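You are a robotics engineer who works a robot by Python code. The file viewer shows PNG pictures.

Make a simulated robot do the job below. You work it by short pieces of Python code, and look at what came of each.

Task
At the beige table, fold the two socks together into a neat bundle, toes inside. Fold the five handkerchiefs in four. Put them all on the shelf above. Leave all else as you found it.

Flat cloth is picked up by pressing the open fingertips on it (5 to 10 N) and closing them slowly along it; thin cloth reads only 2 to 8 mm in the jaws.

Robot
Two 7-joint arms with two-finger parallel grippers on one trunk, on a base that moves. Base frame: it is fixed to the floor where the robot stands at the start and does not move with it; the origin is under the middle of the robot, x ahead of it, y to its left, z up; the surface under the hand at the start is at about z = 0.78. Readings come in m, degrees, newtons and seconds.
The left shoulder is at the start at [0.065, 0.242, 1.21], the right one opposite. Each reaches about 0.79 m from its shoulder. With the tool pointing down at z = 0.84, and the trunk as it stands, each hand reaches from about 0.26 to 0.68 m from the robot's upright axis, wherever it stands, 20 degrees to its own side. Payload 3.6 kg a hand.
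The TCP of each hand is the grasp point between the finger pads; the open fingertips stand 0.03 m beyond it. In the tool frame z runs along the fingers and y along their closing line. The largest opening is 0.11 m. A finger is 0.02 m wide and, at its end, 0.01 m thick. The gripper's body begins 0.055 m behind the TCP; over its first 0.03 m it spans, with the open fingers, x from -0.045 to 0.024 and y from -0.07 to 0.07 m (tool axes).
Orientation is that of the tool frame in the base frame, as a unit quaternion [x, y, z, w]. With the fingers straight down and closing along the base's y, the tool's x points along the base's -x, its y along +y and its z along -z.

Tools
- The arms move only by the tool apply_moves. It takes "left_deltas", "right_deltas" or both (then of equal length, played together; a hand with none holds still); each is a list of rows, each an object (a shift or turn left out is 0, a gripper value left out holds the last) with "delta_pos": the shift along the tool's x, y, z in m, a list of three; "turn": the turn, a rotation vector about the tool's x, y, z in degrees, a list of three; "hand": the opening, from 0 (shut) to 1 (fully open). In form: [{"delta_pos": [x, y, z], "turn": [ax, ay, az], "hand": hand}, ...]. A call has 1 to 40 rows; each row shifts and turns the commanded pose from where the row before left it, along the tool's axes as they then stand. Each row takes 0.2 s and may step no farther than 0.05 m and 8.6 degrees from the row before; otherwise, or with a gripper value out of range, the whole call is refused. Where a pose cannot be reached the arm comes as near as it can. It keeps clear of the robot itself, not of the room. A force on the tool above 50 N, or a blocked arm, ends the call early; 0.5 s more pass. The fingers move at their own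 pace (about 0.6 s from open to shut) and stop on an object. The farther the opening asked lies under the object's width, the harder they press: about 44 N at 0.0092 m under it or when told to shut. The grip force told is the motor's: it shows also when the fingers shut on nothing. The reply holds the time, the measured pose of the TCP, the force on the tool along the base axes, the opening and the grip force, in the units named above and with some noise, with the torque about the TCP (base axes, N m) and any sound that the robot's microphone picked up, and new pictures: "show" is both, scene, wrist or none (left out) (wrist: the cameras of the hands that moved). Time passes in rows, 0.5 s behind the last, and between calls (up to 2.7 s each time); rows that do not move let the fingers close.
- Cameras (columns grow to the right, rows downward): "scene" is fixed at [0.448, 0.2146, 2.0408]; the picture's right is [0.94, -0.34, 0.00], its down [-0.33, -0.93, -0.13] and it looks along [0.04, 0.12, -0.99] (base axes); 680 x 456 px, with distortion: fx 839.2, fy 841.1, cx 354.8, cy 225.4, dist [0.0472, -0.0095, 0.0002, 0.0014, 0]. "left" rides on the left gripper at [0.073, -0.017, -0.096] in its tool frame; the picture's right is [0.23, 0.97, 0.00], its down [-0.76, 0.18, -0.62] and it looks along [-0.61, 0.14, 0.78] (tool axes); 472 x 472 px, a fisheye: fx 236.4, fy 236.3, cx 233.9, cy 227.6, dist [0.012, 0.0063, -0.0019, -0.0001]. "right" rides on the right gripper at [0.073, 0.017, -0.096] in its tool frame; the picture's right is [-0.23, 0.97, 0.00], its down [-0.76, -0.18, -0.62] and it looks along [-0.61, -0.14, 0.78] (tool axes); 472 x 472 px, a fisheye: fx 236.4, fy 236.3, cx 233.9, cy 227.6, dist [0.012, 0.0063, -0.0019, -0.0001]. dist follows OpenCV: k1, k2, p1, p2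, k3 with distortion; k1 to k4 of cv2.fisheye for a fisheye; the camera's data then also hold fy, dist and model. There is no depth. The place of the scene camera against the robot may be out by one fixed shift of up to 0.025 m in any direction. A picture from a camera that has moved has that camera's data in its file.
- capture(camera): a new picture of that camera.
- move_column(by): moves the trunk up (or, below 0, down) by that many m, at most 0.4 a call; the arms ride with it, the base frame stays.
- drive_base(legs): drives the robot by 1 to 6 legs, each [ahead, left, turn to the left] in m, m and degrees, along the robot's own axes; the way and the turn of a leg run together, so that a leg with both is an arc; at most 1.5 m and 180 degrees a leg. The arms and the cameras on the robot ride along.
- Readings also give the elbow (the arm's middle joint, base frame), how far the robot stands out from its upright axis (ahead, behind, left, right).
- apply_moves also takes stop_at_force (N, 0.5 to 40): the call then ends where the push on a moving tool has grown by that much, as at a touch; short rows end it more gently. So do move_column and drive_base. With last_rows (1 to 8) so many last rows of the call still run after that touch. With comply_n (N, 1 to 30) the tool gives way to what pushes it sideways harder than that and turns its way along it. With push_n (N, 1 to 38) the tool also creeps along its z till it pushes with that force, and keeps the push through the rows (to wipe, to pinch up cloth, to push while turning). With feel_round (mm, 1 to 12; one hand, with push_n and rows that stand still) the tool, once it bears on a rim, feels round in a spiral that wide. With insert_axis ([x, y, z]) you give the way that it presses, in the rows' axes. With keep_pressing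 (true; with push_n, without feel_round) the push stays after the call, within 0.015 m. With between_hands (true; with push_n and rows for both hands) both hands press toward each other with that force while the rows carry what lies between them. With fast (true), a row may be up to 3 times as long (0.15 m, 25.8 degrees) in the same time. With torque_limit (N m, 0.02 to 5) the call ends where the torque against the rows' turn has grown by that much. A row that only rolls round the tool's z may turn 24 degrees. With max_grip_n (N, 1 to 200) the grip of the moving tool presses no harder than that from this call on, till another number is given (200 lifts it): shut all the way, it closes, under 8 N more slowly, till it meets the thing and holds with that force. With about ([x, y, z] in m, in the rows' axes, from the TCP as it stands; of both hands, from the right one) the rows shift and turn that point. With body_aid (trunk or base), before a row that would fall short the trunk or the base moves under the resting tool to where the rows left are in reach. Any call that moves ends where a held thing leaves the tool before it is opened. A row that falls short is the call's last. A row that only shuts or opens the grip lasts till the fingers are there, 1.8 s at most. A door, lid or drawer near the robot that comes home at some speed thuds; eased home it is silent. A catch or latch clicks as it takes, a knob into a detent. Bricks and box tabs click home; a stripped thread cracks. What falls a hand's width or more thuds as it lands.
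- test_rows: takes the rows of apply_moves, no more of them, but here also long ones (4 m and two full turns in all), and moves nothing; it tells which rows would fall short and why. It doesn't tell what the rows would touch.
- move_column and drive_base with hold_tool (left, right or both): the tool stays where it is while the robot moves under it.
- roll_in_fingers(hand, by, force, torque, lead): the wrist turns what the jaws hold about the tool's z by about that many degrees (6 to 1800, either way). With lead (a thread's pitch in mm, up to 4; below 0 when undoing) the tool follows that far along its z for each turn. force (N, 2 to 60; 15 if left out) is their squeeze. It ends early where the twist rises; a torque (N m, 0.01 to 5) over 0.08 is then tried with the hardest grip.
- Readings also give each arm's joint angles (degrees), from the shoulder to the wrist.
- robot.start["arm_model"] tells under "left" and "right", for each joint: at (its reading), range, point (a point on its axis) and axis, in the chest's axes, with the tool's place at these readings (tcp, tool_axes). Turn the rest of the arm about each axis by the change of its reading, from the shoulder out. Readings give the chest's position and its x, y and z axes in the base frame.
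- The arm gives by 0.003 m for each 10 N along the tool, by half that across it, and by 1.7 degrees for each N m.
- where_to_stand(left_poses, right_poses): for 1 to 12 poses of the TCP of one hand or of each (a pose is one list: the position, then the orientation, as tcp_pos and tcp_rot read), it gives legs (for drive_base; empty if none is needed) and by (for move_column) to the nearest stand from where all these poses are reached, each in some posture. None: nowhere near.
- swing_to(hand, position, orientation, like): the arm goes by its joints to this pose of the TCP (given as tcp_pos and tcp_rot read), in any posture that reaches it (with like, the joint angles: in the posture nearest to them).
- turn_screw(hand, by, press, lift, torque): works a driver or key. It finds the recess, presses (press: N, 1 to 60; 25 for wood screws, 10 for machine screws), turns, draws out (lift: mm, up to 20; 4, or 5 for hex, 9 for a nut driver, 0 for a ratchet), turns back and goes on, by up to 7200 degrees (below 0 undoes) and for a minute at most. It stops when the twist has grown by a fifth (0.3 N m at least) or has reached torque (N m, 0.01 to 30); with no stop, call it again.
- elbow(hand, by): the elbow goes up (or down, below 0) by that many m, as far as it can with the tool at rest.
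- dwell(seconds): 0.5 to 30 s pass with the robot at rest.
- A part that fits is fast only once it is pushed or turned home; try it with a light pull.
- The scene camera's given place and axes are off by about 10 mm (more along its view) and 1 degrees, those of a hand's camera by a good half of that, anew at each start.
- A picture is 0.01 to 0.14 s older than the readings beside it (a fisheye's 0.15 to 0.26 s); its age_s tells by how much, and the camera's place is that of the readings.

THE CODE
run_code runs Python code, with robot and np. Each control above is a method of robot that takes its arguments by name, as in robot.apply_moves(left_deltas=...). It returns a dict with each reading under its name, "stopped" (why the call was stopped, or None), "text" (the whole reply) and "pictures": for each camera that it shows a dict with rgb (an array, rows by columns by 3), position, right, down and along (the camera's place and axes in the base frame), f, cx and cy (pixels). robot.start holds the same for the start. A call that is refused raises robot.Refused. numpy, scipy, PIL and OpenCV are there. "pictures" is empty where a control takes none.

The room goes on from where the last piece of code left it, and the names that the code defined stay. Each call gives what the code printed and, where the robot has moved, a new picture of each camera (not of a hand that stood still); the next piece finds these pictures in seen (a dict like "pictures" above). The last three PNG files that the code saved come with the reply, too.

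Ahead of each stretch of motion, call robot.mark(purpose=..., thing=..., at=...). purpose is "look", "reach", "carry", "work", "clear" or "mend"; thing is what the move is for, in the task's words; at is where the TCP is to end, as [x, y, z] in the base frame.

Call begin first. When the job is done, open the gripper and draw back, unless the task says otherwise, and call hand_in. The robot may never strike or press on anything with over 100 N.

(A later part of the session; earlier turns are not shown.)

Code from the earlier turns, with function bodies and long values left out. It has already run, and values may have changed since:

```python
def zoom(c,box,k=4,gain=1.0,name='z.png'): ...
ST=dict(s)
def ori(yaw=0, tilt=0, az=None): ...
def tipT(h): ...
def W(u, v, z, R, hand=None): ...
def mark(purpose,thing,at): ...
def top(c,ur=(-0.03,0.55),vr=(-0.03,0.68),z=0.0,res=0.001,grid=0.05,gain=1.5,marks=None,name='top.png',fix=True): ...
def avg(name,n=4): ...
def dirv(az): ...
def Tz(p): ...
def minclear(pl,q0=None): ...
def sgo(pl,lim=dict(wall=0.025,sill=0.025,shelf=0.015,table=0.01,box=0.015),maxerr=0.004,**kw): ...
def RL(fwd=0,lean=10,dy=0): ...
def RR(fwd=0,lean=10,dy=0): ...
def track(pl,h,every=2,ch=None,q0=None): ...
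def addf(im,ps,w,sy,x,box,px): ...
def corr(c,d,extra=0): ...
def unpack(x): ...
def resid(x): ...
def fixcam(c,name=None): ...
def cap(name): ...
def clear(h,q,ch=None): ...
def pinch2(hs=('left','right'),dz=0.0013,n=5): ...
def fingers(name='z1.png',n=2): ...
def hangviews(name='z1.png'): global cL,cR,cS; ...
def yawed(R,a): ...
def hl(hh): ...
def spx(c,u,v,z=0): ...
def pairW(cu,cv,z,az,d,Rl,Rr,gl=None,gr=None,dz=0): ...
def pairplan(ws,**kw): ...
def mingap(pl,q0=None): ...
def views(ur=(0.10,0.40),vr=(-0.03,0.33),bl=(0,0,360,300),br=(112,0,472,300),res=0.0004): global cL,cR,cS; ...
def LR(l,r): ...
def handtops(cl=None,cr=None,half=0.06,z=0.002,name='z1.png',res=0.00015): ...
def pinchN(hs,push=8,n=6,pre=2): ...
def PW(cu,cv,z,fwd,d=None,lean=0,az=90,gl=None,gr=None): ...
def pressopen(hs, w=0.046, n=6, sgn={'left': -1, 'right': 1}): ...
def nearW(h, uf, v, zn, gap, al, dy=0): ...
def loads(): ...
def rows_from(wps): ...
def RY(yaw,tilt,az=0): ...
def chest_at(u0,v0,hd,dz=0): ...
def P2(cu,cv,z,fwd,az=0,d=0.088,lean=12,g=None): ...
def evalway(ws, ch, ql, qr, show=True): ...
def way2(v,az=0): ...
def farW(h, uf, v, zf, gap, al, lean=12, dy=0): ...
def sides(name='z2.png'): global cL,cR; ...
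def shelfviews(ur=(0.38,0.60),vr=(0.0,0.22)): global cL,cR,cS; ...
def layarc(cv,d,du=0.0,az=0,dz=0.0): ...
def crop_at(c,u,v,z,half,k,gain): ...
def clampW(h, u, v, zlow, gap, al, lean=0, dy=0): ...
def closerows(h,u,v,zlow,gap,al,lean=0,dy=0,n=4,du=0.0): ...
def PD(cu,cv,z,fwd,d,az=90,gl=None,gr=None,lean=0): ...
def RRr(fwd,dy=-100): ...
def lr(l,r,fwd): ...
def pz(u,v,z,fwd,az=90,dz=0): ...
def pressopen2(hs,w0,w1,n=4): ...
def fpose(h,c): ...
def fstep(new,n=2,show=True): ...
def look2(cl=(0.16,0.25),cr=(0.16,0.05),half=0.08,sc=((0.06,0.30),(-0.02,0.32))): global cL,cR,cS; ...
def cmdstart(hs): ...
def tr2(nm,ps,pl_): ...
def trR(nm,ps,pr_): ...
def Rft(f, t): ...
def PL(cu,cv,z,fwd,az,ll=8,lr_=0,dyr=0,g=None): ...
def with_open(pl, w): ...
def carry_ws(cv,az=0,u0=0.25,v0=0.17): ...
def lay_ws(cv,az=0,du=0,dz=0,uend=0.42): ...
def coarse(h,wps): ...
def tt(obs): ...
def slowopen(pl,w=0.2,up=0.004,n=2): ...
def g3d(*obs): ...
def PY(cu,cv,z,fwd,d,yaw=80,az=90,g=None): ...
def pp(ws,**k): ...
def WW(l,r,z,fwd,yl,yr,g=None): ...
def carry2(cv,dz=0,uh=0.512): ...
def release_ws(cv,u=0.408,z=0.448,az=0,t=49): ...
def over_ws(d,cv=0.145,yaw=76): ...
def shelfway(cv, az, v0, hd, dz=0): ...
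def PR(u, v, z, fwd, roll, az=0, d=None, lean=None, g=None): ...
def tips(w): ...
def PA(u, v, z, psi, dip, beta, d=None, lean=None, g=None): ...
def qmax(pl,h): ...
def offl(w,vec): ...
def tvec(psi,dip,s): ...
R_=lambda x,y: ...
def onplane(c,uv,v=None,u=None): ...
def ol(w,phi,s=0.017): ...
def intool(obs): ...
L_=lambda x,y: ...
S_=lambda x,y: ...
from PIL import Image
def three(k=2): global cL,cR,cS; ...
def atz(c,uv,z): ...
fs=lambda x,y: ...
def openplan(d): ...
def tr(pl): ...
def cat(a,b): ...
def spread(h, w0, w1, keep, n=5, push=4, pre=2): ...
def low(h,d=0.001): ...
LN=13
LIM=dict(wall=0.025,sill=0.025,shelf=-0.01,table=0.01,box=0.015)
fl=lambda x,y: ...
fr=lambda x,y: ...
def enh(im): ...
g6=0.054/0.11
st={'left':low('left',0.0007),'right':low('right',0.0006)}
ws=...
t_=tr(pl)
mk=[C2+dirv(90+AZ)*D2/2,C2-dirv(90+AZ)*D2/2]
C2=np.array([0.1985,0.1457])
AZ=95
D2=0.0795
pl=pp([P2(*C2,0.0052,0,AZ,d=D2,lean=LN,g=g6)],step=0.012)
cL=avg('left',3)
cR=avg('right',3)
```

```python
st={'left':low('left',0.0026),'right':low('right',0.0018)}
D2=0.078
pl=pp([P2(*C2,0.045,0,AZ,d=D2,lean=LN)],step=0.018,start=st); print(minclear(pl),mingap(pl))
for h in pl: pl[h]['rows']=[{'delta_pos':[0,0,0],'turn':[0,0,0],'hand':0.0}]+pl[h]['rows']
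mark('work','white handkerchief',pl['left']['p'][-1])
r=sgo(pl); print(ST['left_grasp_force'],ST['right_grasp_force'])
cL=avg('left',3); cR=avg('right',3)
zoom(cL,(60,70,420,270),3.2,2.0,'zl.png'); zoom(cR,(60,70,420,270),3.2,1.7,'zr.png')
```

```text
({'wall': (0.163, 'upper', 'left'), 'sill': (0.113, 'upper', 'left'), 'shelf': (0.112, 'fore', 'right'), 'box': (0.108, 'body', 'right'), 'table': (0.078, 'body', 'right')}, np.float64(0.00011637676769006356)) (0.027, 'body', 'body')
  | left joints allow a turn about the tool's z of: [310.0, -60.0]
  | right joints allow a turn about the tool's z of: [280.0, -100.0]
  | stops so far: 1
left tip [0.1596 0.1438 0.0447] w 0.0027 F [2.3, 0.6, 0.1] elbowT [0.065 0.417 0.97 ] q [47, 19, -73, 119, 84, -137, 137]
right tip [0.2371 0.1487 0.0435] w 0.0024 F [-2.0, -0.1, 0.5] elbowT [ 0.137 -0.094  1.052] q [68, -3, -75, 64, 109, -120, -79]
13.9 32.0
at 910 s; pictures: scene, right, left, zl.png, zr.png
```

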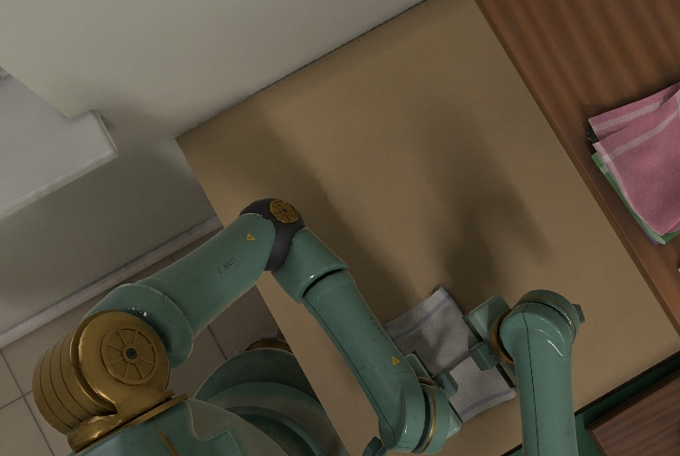

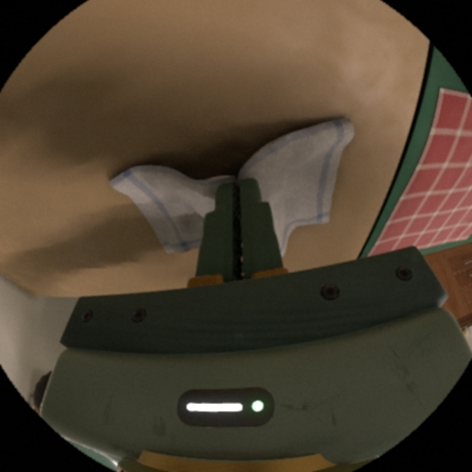

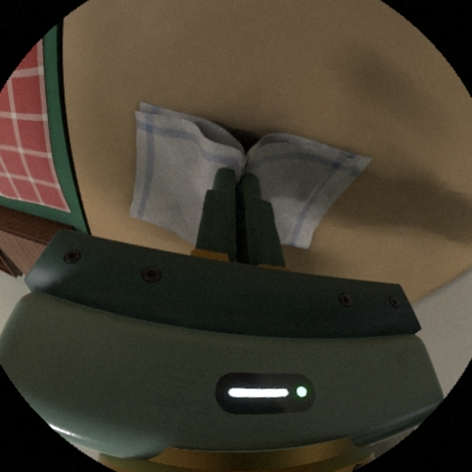

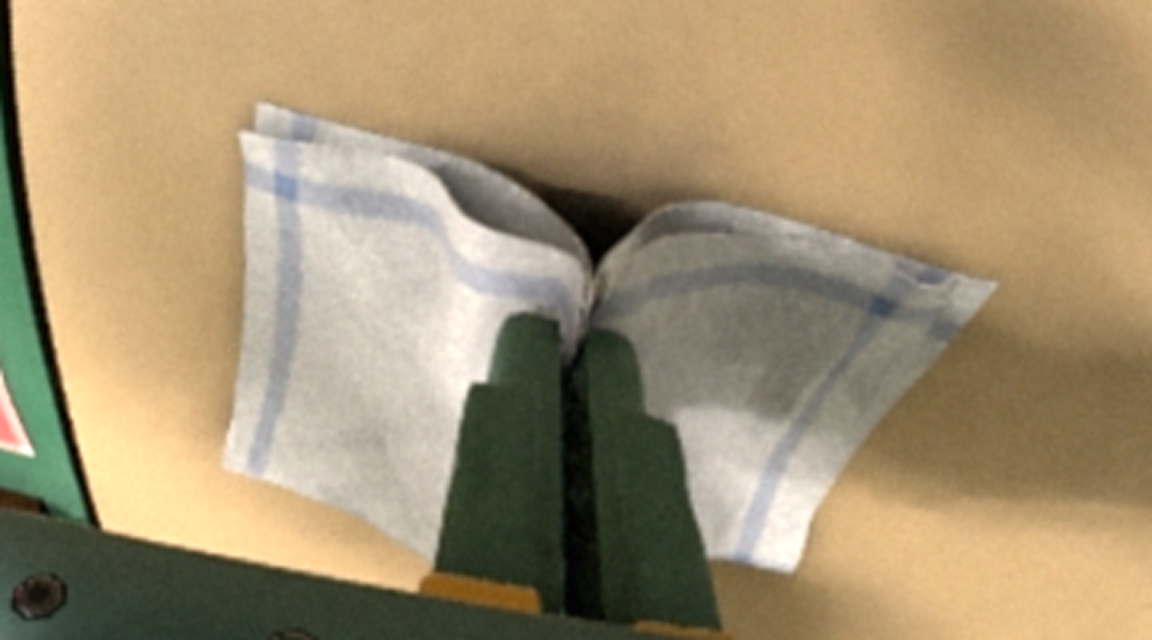

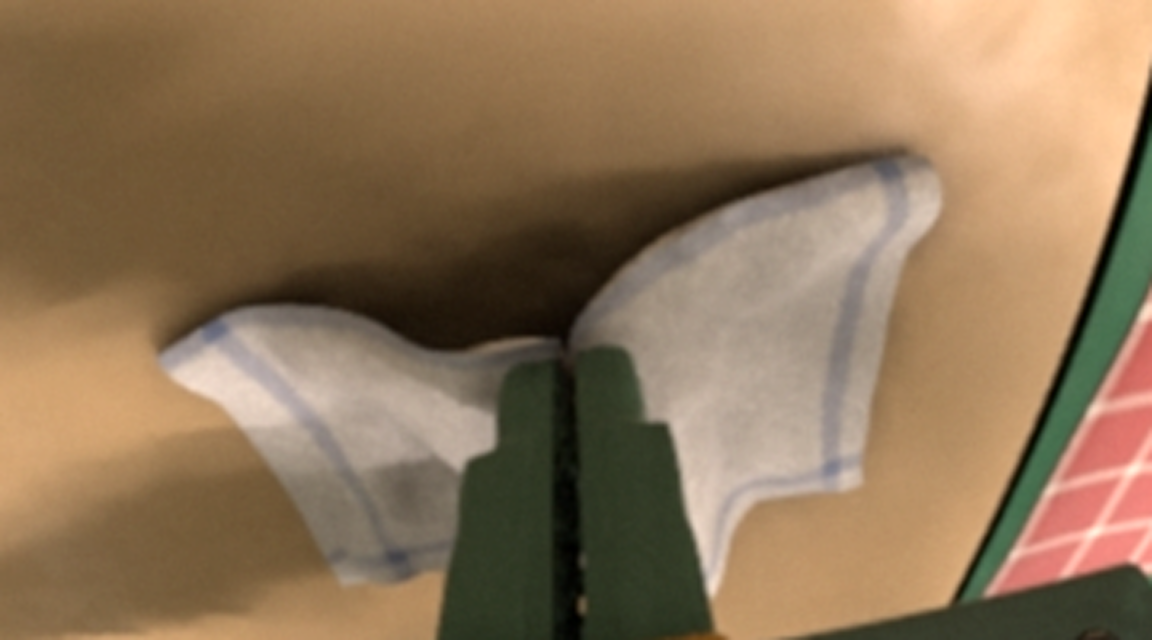

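```python
D2=0.0765; CV=0.107
ws=[P2(C2[0]+0.003,C2[1],0.11,3,AZ-10,d=D2,lean=LN),P2(0.225,0.14,0.165,12,AZ/2-3,d=D2,lean=LN),P2(0.25,0.13,0.24,24,0,d=D2,lean=LN),P2(0.29,0.12,0.38,46,0,d=D2,lean=LN),P2(0.315,0.112,0.55,59,0,d=D2,lean=LN),P2(0.41,CV,0.598,66,0,d=D2,lean=LN),P2(0.522,CV,0.582,69,0,d=D2,lean=LN)]
pl=pp(ws,step=0.035,astep=7); t_=tr(pl); print(minclear(pl),mingap(pl),len(pl['left']['rows']),t_[:400])
track(pl,'left',every=5); track(pl,'right',every=5)
```

```text
({'wall': (0.149, 'upper', 'left'), 'sill': (0.117, 'upper', 'left'), 'shelf': (0.047, 'fore', 'right'), 'box': (0.13, 'body', 'right'), 'table': (0.118, 'upper', 'left')}, np.float64(0.00015981578234938444)) (0.022, 'body', 'body') 33 every row is in reach
0 [  47.   19.  -73.  118.   84. -137.  137.] [0.064 0.417 0.97 ] 0.117 0.163 0.0
5 [  63.   20.  -72.  126.  111. -150.  132.] [0.118 0.425 1.035] 0.134 0.155 0.0
10 [  60.   21.  -60.  127.  116. -159.   97.] [0.11  0.43  1.027] 0.126 0.15 0.0
15 [  55.   17.  -42.  126.  117. -163.   51.] [0.1   0.416 1.007] 0.13 0.164 0.0001
20 [  72.   14.  -41.  127.  112. -163.   45.] [0.149 0.402 1.084] 0.169 0.178 0.0001
25 [  95.    9.  -37.  113.  114. -163.   39.] [0.175 0.377 1.207] 0.215 0.203 0.0001
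30 [  95.   -3.  -25.   83.   57. -117.  -23.] [0.176 0.317 1.208] 0.23 0.245 0.0
0 [  68.   -3.  -75.   64.  109. -120.  -79.] [ 0.137 -0.093  1.052] 0.44 0.42 0.0
5 [  75.    9.  -72.   84.  118. -117.  -53.] [ 0.155 -0.161  1.086] 0.476 0.452 0.0
10 [  76.   21.  -70.  102.  108. -106.  -21.] [ 0.147 -0.224  1.094] 0.528 0.497 0.0
15 [  85.   24.  -76.  118.   98. -108.   29.] [ 0.155 -0.241  1.141] 0.506 0.532 0.0
20 [ 100.   25.  -72.  123.   96. -116.   36.] [ 0.159 -0.244  1.22 ] 0.537 0.545 0.0
25 [ 115.   22.  -62.  111.  102. -120.   26.] [ 0.146 -0.233  1.301] 0.605 0.553 0.0
30 [ 109.   13.  -54.   82.   74. -100.  -11.] [ 0.164 -0.187  1.276] 0.688 0.559 0.0
at 910 s; pictures: scene
```

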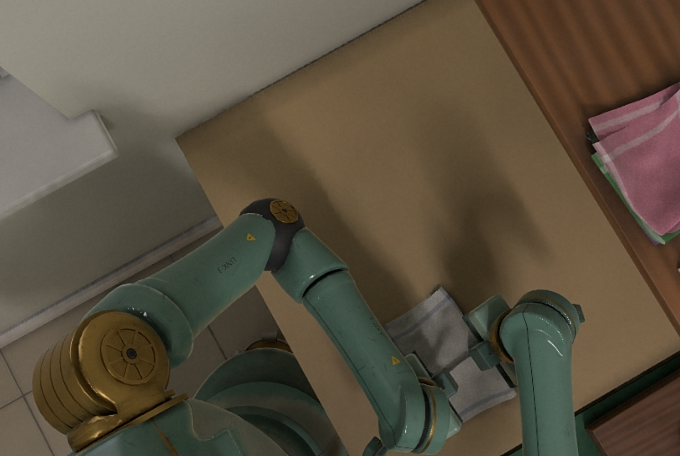

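```python
ws=[P2(C2[0]+0.003,C2[1]+0.003,0.11,3,AZ-10,d=D2,lean=LN),P2(0.222,0.155,0.165,12,AZ/2-3,d=D2,lean=LN),P2(0.25,0.16,0.24,25,0,d=D2,lean=LN),P2(0.287,0.148,0.38,47,0,d=D2,lean=LN),P2(0.315,0.128,0.55,60,0,d=D2,lean=LN),P2(0.41,CV+0.002,0.598,66,0,d=D2,lean=LN),P2(0.522,CV,0.582,69,0,d=D2,lean=LN)]
pl=pp(ws,step=0.035,astep=7); t_=tr(pl); print(minclear(pl),mingap(pl),len(pl['left']['rows']),t_[:400])
assert t_.startswith('every row')
mark('carry','white handkerchief',pl['left']['p'][-1])
r=sgo(pl)
```

```text
({'wall': (0.133, 'upper', 'left'), 'sill': (0.107, 'upper', 'left'), 'shelf': (0.048, 'fore', 'right'), 'box': (0.13, 'body', 'right'), 'table': (0.118, 'upper', 'left')}, np.float64(0.0001610879318773907)) (0.024, 'body', 'body') 33 every row is in reach
  | left joints allow a turn about the tool's z of: [150.0, -230.0]
  | right joints allow a turn about the tool's z of: [230.0, -150.0]
  | stops so far: 1
left tip [0.5226 0.1424 0.5823] w 0.0027 F [-0.3, -0.4, -0.1] elbowT [0.173 0.344 1.245] q [102, 4, -42, 64, 57, -89, -31]
right tip [0.5191 0.071  0.5846] w 0.0023 F [-0.5, 0.7, 0.2] elbowT [ 0.168 -0.16   1.273] q [109, 8, -56, 64, 65, -83, -25]
at 917 s; pictures: scene, right, left
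```

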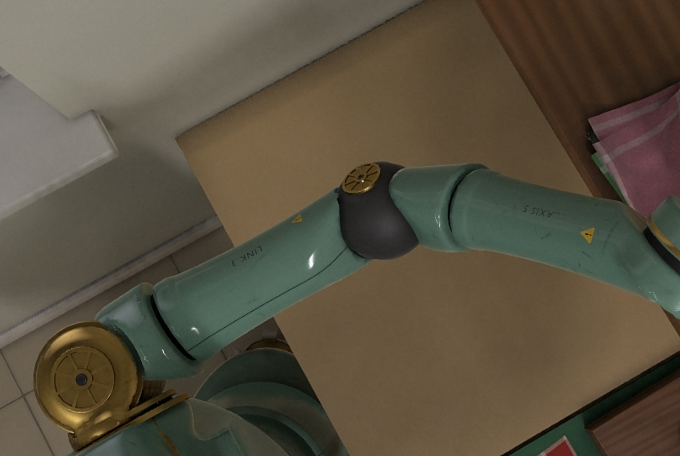

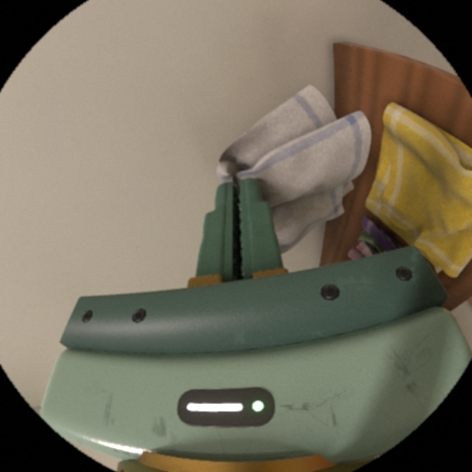

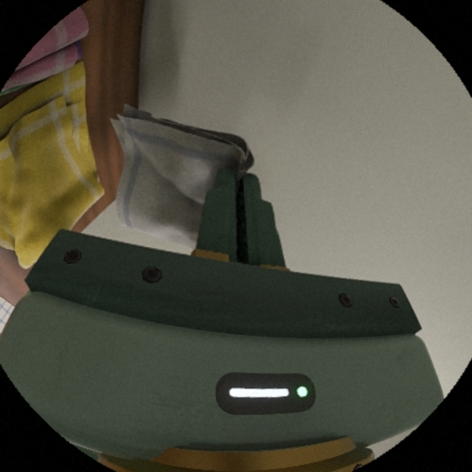

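```python
cap('scene'); cL=avg('left',4); cR=avg('right',4)
zoom(cL,(70,20,310,240),4.6,1.8,'zl.png'); zoom(cR,(160,20,400,240),4.6,1.5,'zr.png')
a=top(cL,(0.36,0.60),(0.0,0.22),z=0.438,res=0.0003,grid=0.02,gain=1.8,name=None,fix=False); b=top(cR,(0.36,0.60),(0.0,0.22),z=0.438,res=0.0003,grid=0.02,gain=1.5,name=None,fix=False)
Image.fromarray(np.hstack([a,b])).save('z1.png')
print(Tz(cL['position']),Tz(cR['position']))
```

```text
[0.41316397 0.23647329 0.60715904] [ 0.41476518 -0.02878969  0.61046283]
at 919 s; pictures: zl.png, zr.png, z1.png
```

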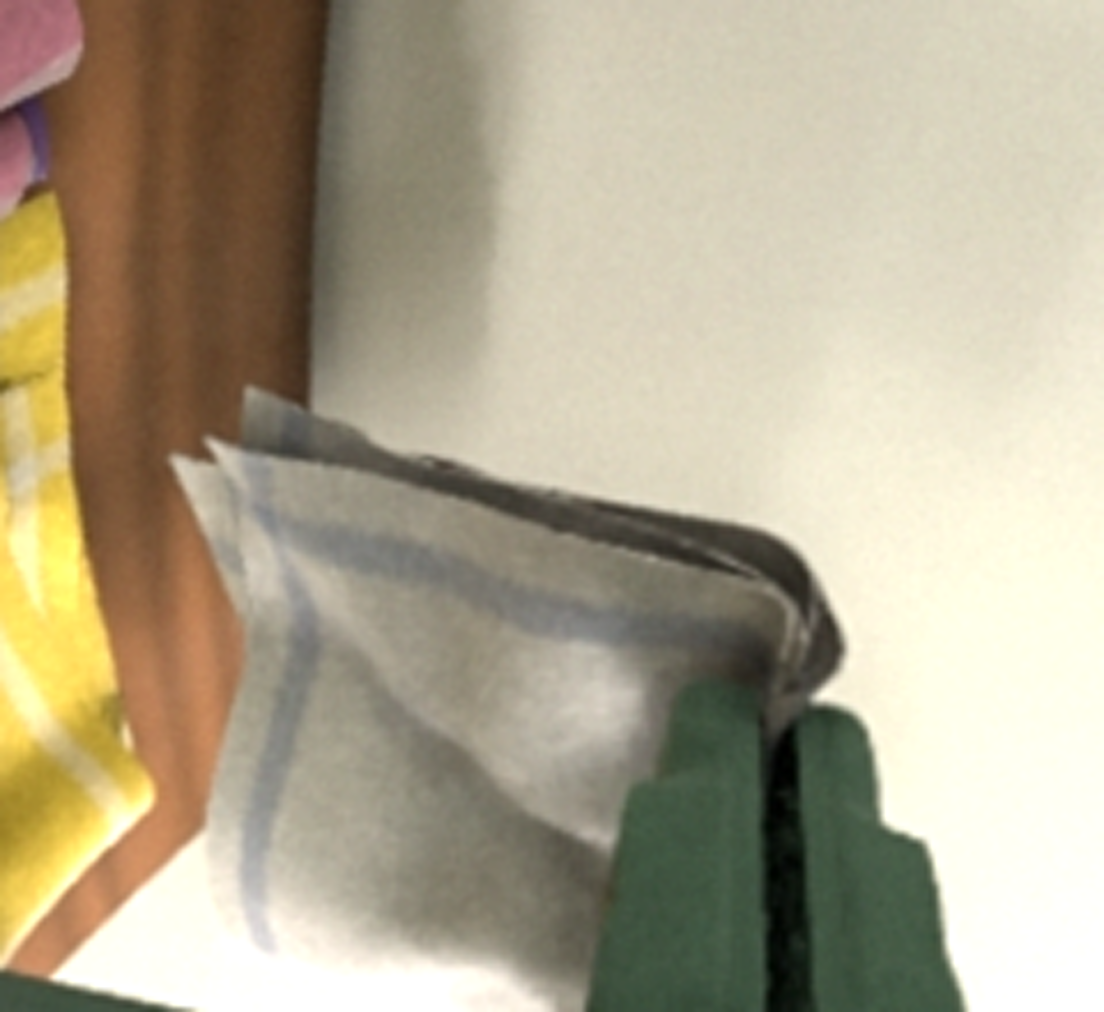

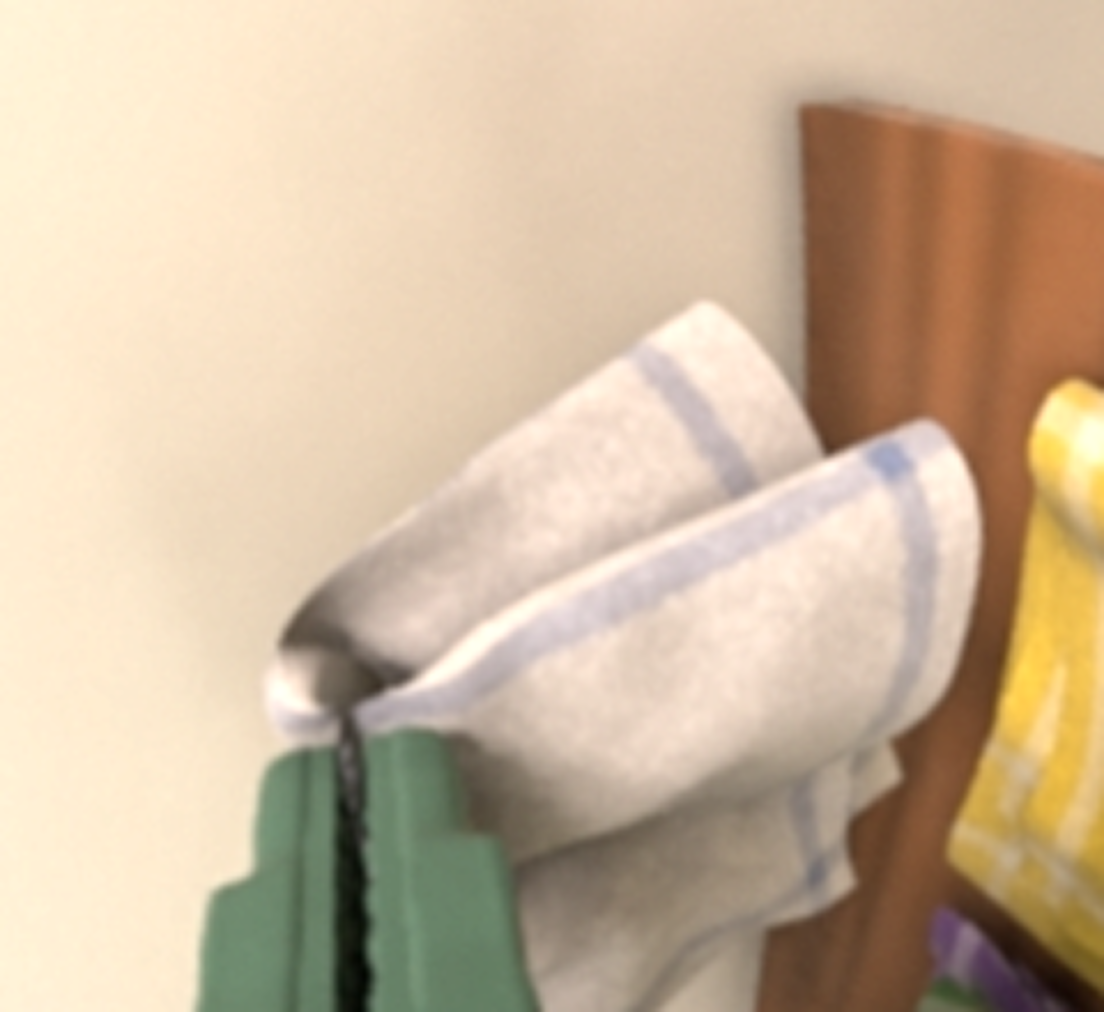

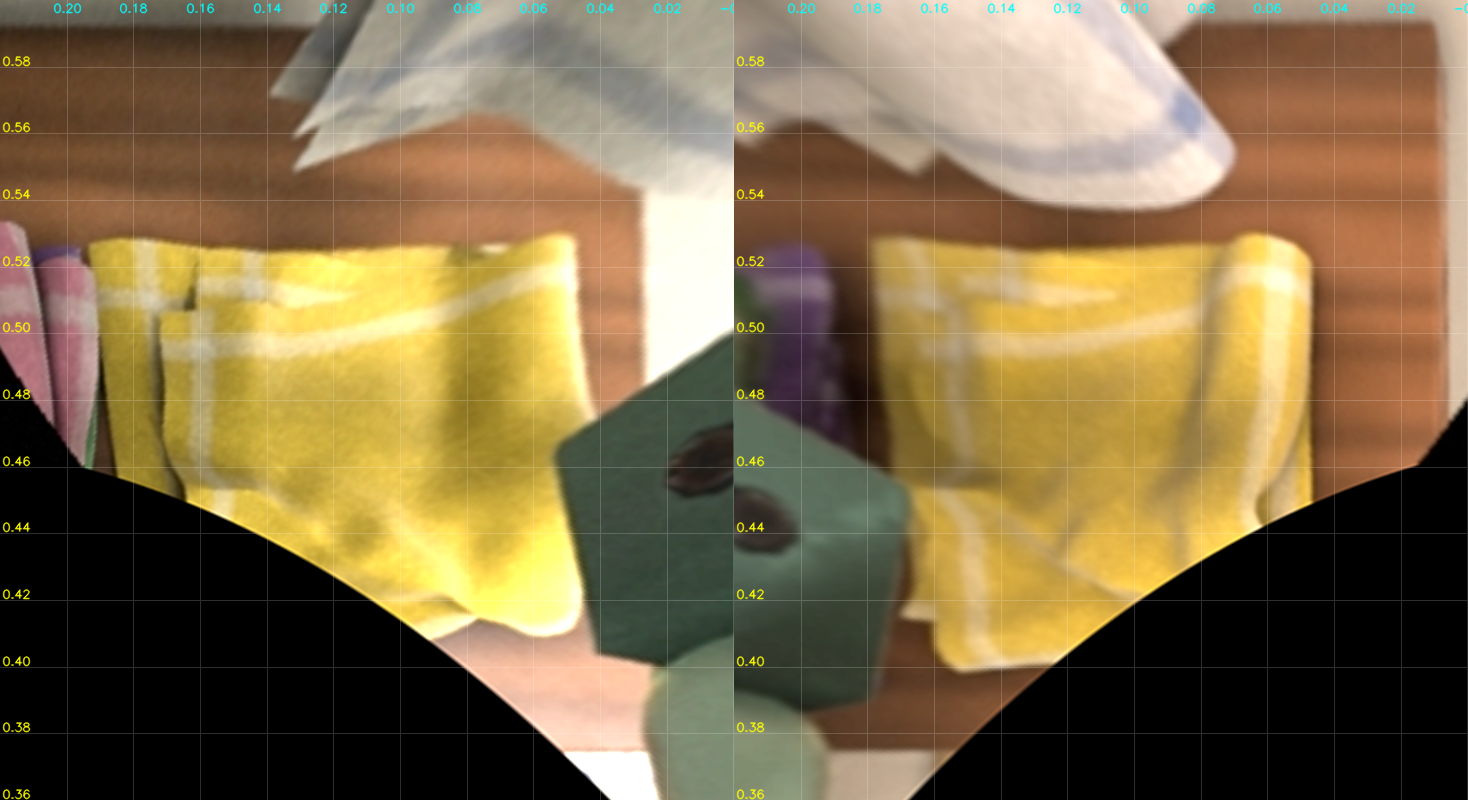

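```python
fl=lambda x,y:np.array([70+x/4.6-0.39,20+y/4.6-0.39]); fr=lambda x,y:np.array([160+x/4.6-0.39,20+y/4.6-0.39])
print('near outer corner',tt([(cL,fl(205,437)),(cR,fr(857,886))]))
print('near inner corner',tt([(cL,fl(169,455)),(cR,fr(903,778))]))
print('stripe x',tt([(cL,fl(270,527)),(cR,fr(820,878))]))
print('tube end',tt([(cL,fl(225,940)),(cR,fr(935,420))]), tt([(cL,fl(265,950)),(cR,fr(888,460))]))
print('belly',tt([(cL,fl(207,830)),(cR,fr(980,560))]))
for v in (0.04,0.05,0.06): print('far tube',onplane(cR,fr(705,302),v=v))
print('far corner',onplane(cL,fl(246,387),v=0.16))
```

```text
near outer corner (array([0.5227, 0.1578, 0.4795]), array([0.0006, 0.0006]))
near inner corner (array([0.5329, 0.1443, 0.4576]), array([0.0003, 0.0003]))
stripe x (array([0.5221, 0.1457, 0.4936]), array([0.001, 0.001]))
tube end (array([0.5135, 0.0432, 0.4814]), array([0.0042, 0.0042])) (array([0.5138, 0.047 , 0.4927]), array([0.0032, 0.0032]))
belly (array([0.5146, 0.0706, 0.4729]), array([0.0017, 0.0017]))
far tube [0.571 0.04  0.484]
far tube [0.594 0.05  0.466]
far tube [0.617 0.06  0.448]
far corner [0.538 0.16  0.474]
at 919 s; pictures: none, as the robot has not moved
```

```python
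CV=0.11
def PL(lu,lz,ru,rz,t): return (W(lu,CV+D2/2,lz,RL(t,LN)),W(ru,CV-D2/2,rz,RR(t,LN)))
lws=[PL(0.523,0.562,0.529,0.571,69),PL(0.510,0.552,0.520,0.561,67),PL(0.485,0.544,0.492,0.557,64),PL(0.466,0.532,0.467,0.544,62),PL(0.444,0.511,0.444,0.523,57),PL(0.425,0.488,0.425,0.499,53),PL(0.416,0.468,0.416,0.476,50)]
pl=pp(lws[:3],step=0.014); t_=tr(pl); print(minclear(pl),mingap(pl),t_[:200]); assert t_.startswith('every row')
mark('carry','white handkerchief',pl['left']['p'][-1])
r=sgo(pl,lim=LIM)
cL=avg('left',3); cR=avg('right',3)
Image.fromarray(np.hstack([zoom(cL,(90,50,290,260),4.4,1.8,None),zoom(cR,(190,50,390,260),4.4,1.5,None)])).save('z2.png')
```

```text
({'wall': (0.214, 'upper', 'left'), 'sill': (0.219, 'upper', 'left'), 'shelf': (0.08, 'body', 'left'), 'box': (0.384, 'upper', 'right'), 'table': (0.353, 'upper', 'left')}, np.float64(0.00021349060825574703)) (0.021, 'body', 'body') every row is in reach
  | left joints allow a turn about the tool's z of: [160.0, -220.0]
  | right joints allow a turn about the tool's z of: [220.0, -160.0]
  | stops so far: 1
left tip [0.4851 0.1481 0.5432] w 0.0027 F [0.9, -3.0, 0.9] elbowT [0.176 0.366 1.212] q [96, 8, -41, 78, 64, -102, -21]
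right tip [0.492  0.0718 0.5556] w 0.0023 F [-0.9, 3.1, -1.2] elbowT [ 0.17  -0.173  1.259] q [106, 11, -56, 73, 70, -92, -17]
at 921 s; pictures: scene, right, left, z2.png
```

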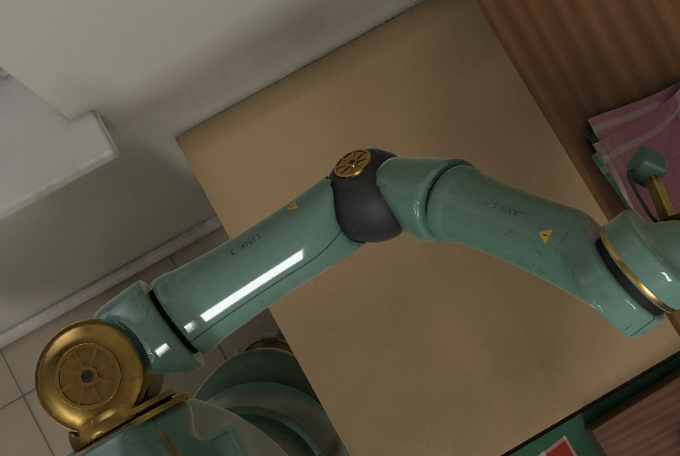

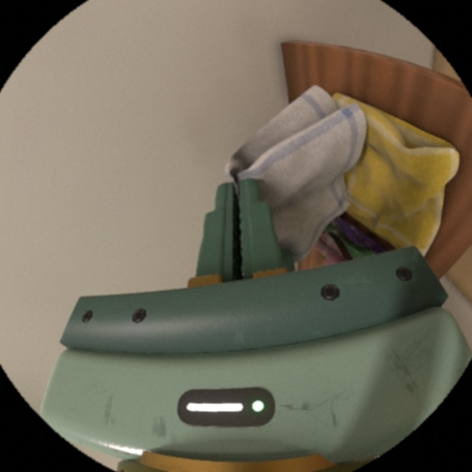

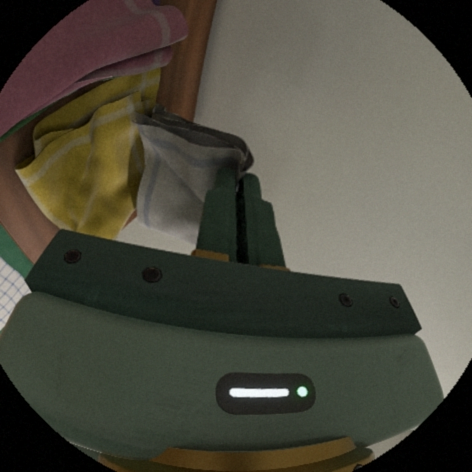

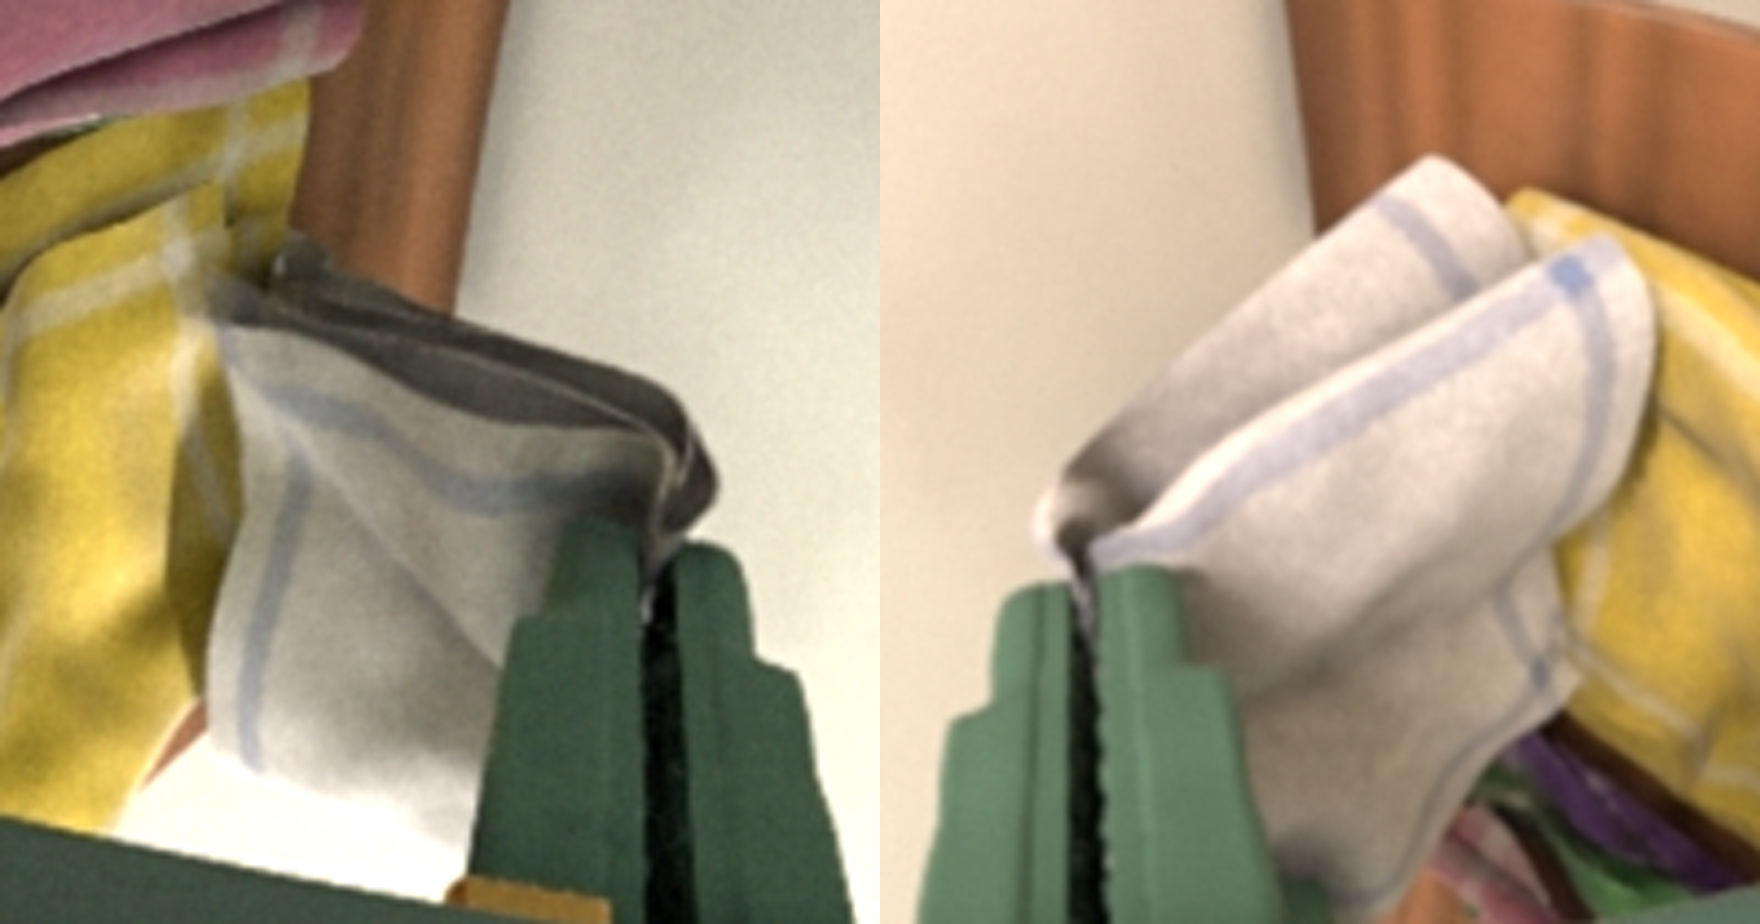

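```python
fl=lambda x,y:np.array([90+x/4.4-0.39,50+y/4.4-0.39]); fr=lambda x,y:np.array([190+(x-880)/4.4-0.39,50+y/4.4-0.39])
print('near outer corner',tt([(cL,fl(185,313)),(cR,fr(1582,680))]))
print('stripe x',tt([(cL,fl(258,385)),(cR,fr(1540,675))]))
print('tube stripe',tt([(cL,fl(252,765)),(cR,fr(1568,273))]))
print('belly',tt([(cL,fl(208,660)),(cR,fr(1655,350))]))
cL=avg('left',8); zoom(cL,(115,85,185,165),12,2.4,'zl.png'); zoom(cR,(310,150,370,230),11,1.6,'zr.png')
```

```text
near outer corner (array([0.4895, 0.1531, 0.4457]), array([0.0009, 0.0009]))
stripe x (array([0.4916, 0.143 , 0.4609]), array([0.0018, 0.0018]))
tube stripe (array([0.4863, 0.0448, 0.4652]), array([0.0021, 0.0021]))
belly (array([0.4871, 0.0654, 0.4455]), array([0.0027, 0.0027]))
at 921 s; pictures: zl.png, zr.png
```

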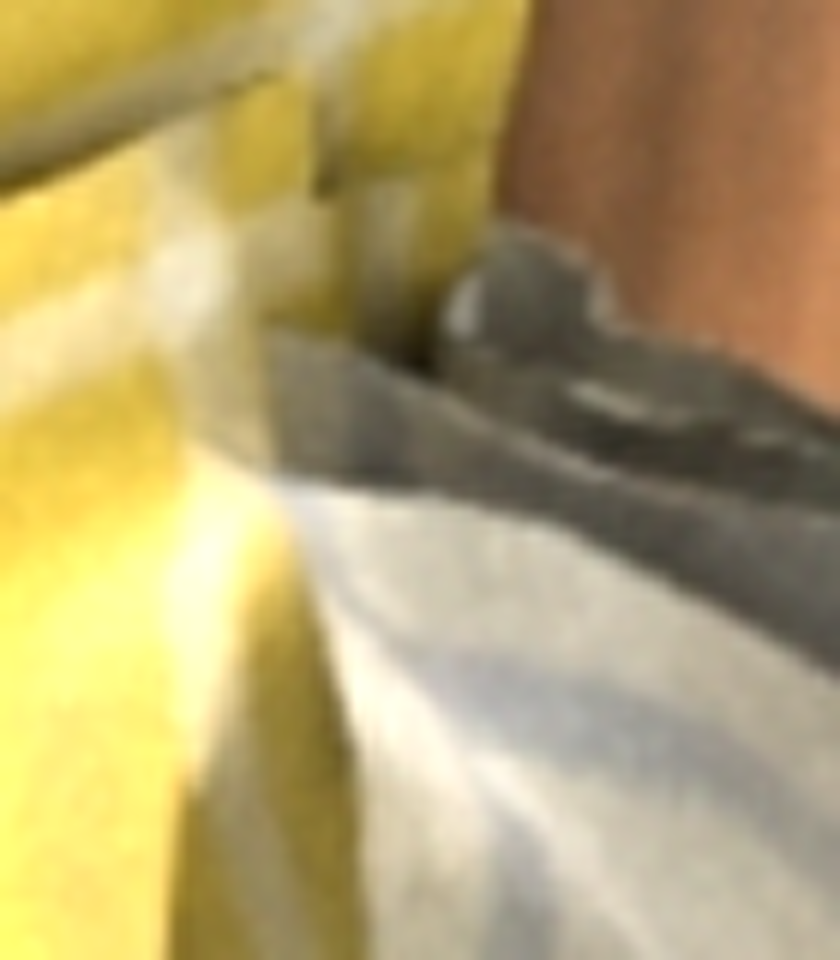

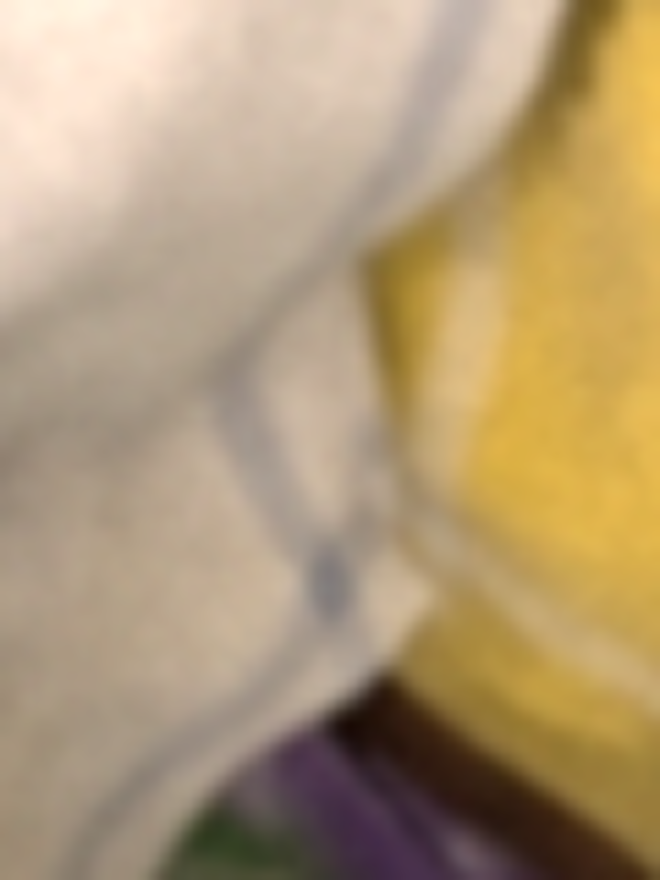

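```python
D2=0.0738
lws=[PL(0.477,0.535,0.481,0.551,63),PL(0.455,0.528,0.456,0.545,61),PL(0.432,0.512,0.432,0.528,57)]
pl=pp(lws,step=0.014); t_=tr(pl); print(minclear(pl),mingap(pl),t_[:200]); assert t_.startswith('every row')
mark('carry','white handkerchief',pl['left']['p'][-1])
r=sgo(pl,lim=LIM)
cL=avg('left',3); cR=avg('right',3)
Image.fromarray(np.hstack([zoom(cL,(90,50,290,260),4.4,2.0,None),zoom(cR,(190,50,390,260),4.4,1.5,None)])).save('z2.png')
```

```text
({'wall': (0.204, 'upper', 'left'), 'sill': (0.213, 'upper', 'left'), 'shelf': (0.073, 'body', 'left'), 'box': (0.377, 'upper', 'right'), 'table': (0.343, 'upper', 'left')}, np.float64(8.240349230954139e-05)) (0.026, 'body', 'body') every row is in reach
  | left joints allow a turn about the tool's z of: [170.0, -200.0]
  | right joints allow a turn about the tool's z of: [200.0, -170.0]
  | stops so far: 1
left tip [0.4321 0.1472 0.5117] w 0.0027 F [0.1, -1.2, 0.6] elbowT [0.176 0.378 1.195] q [93, 10, -40, 90, 76, -119, -6]
right tip [0.4318 0.0738 0.5294] w 0.0023 F [-0.2, 1.7, -0.1] elbowT [ 0.168 -0.193  1.255] q [105, 14, -56, 86, 83, -108, -2]
at 923 s; pictures: scene, right, left, z2.png
```

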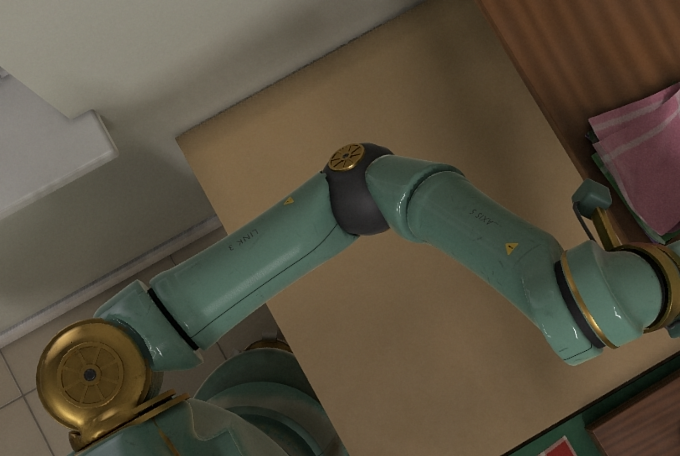

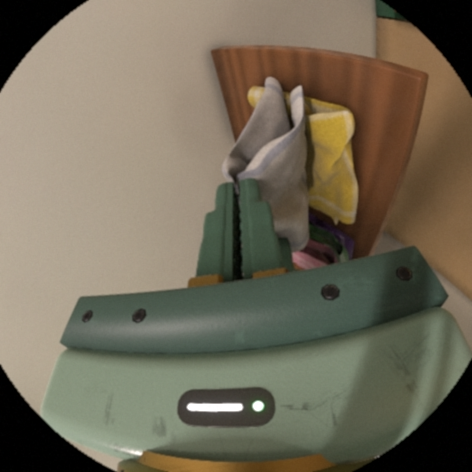

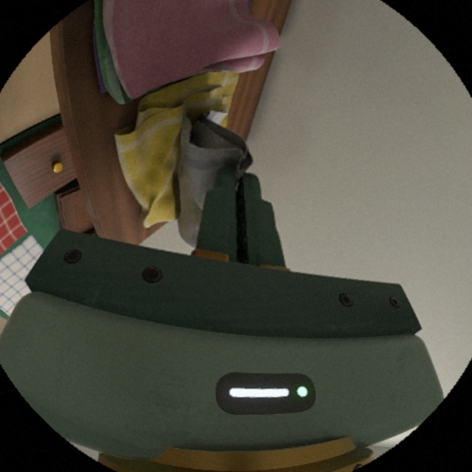

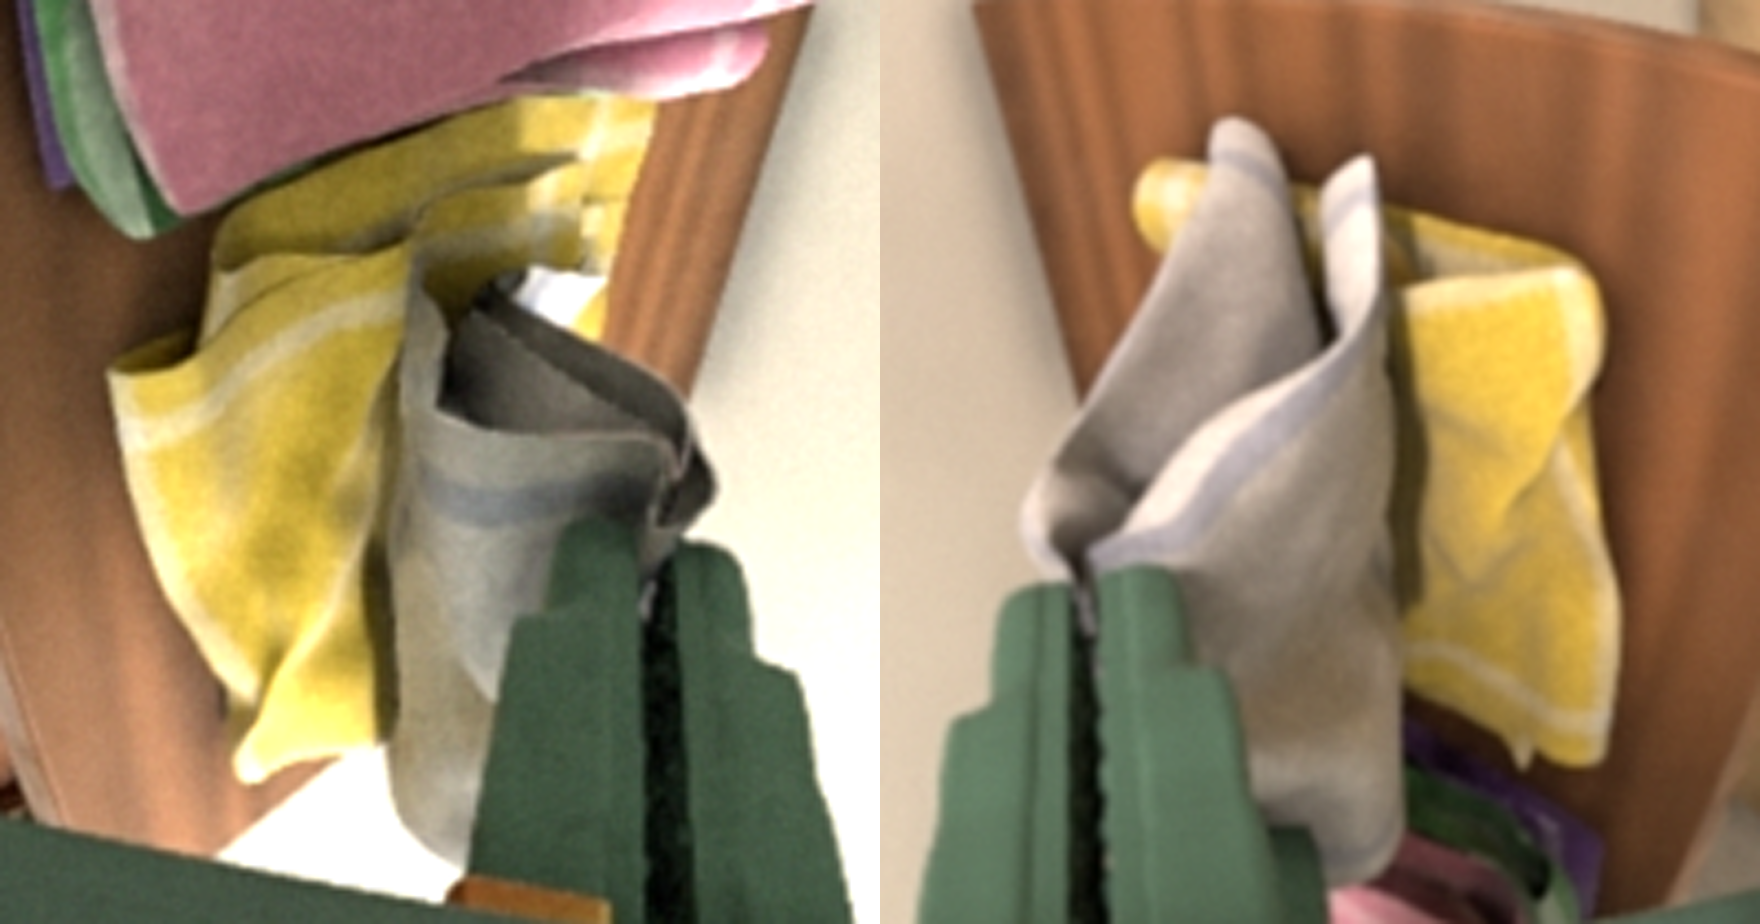

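```python
print(CV,D2,LN)
print(tipT('left'),tipT('right'))
```

```text
0.11 0.0738 13
[0.43205428 0.14720132 1.29168192] [0.43181788 0.0738455  1.30939803]
at 923 s; pictures: none, as the robot has not moved
```

```python
cap('scene'); cR=avg('right',3); cL=avg('left',3); cS=avg('scene',3)
Image.fromarray(np.hstack([zoom(cL,(90,50,290,260),4.4,2.0,None),zoom(cR,(190,50,390,260),4.4,1.5,None)])).save('z2.png')
Image.fromarray(np.hstack([zoom(cL,(0,0,472,472),1.9,1.8,None),zoom(cR,(0,0,472,472),1.9,1.5,None)])).save('z1.png')
Image.fromarray(zoom(cS,(250,0,680,300),3,1.6,None)).save('z3.png')
```

```text
at 923 s; pictures: z2.png, z1.png, z3.png
```

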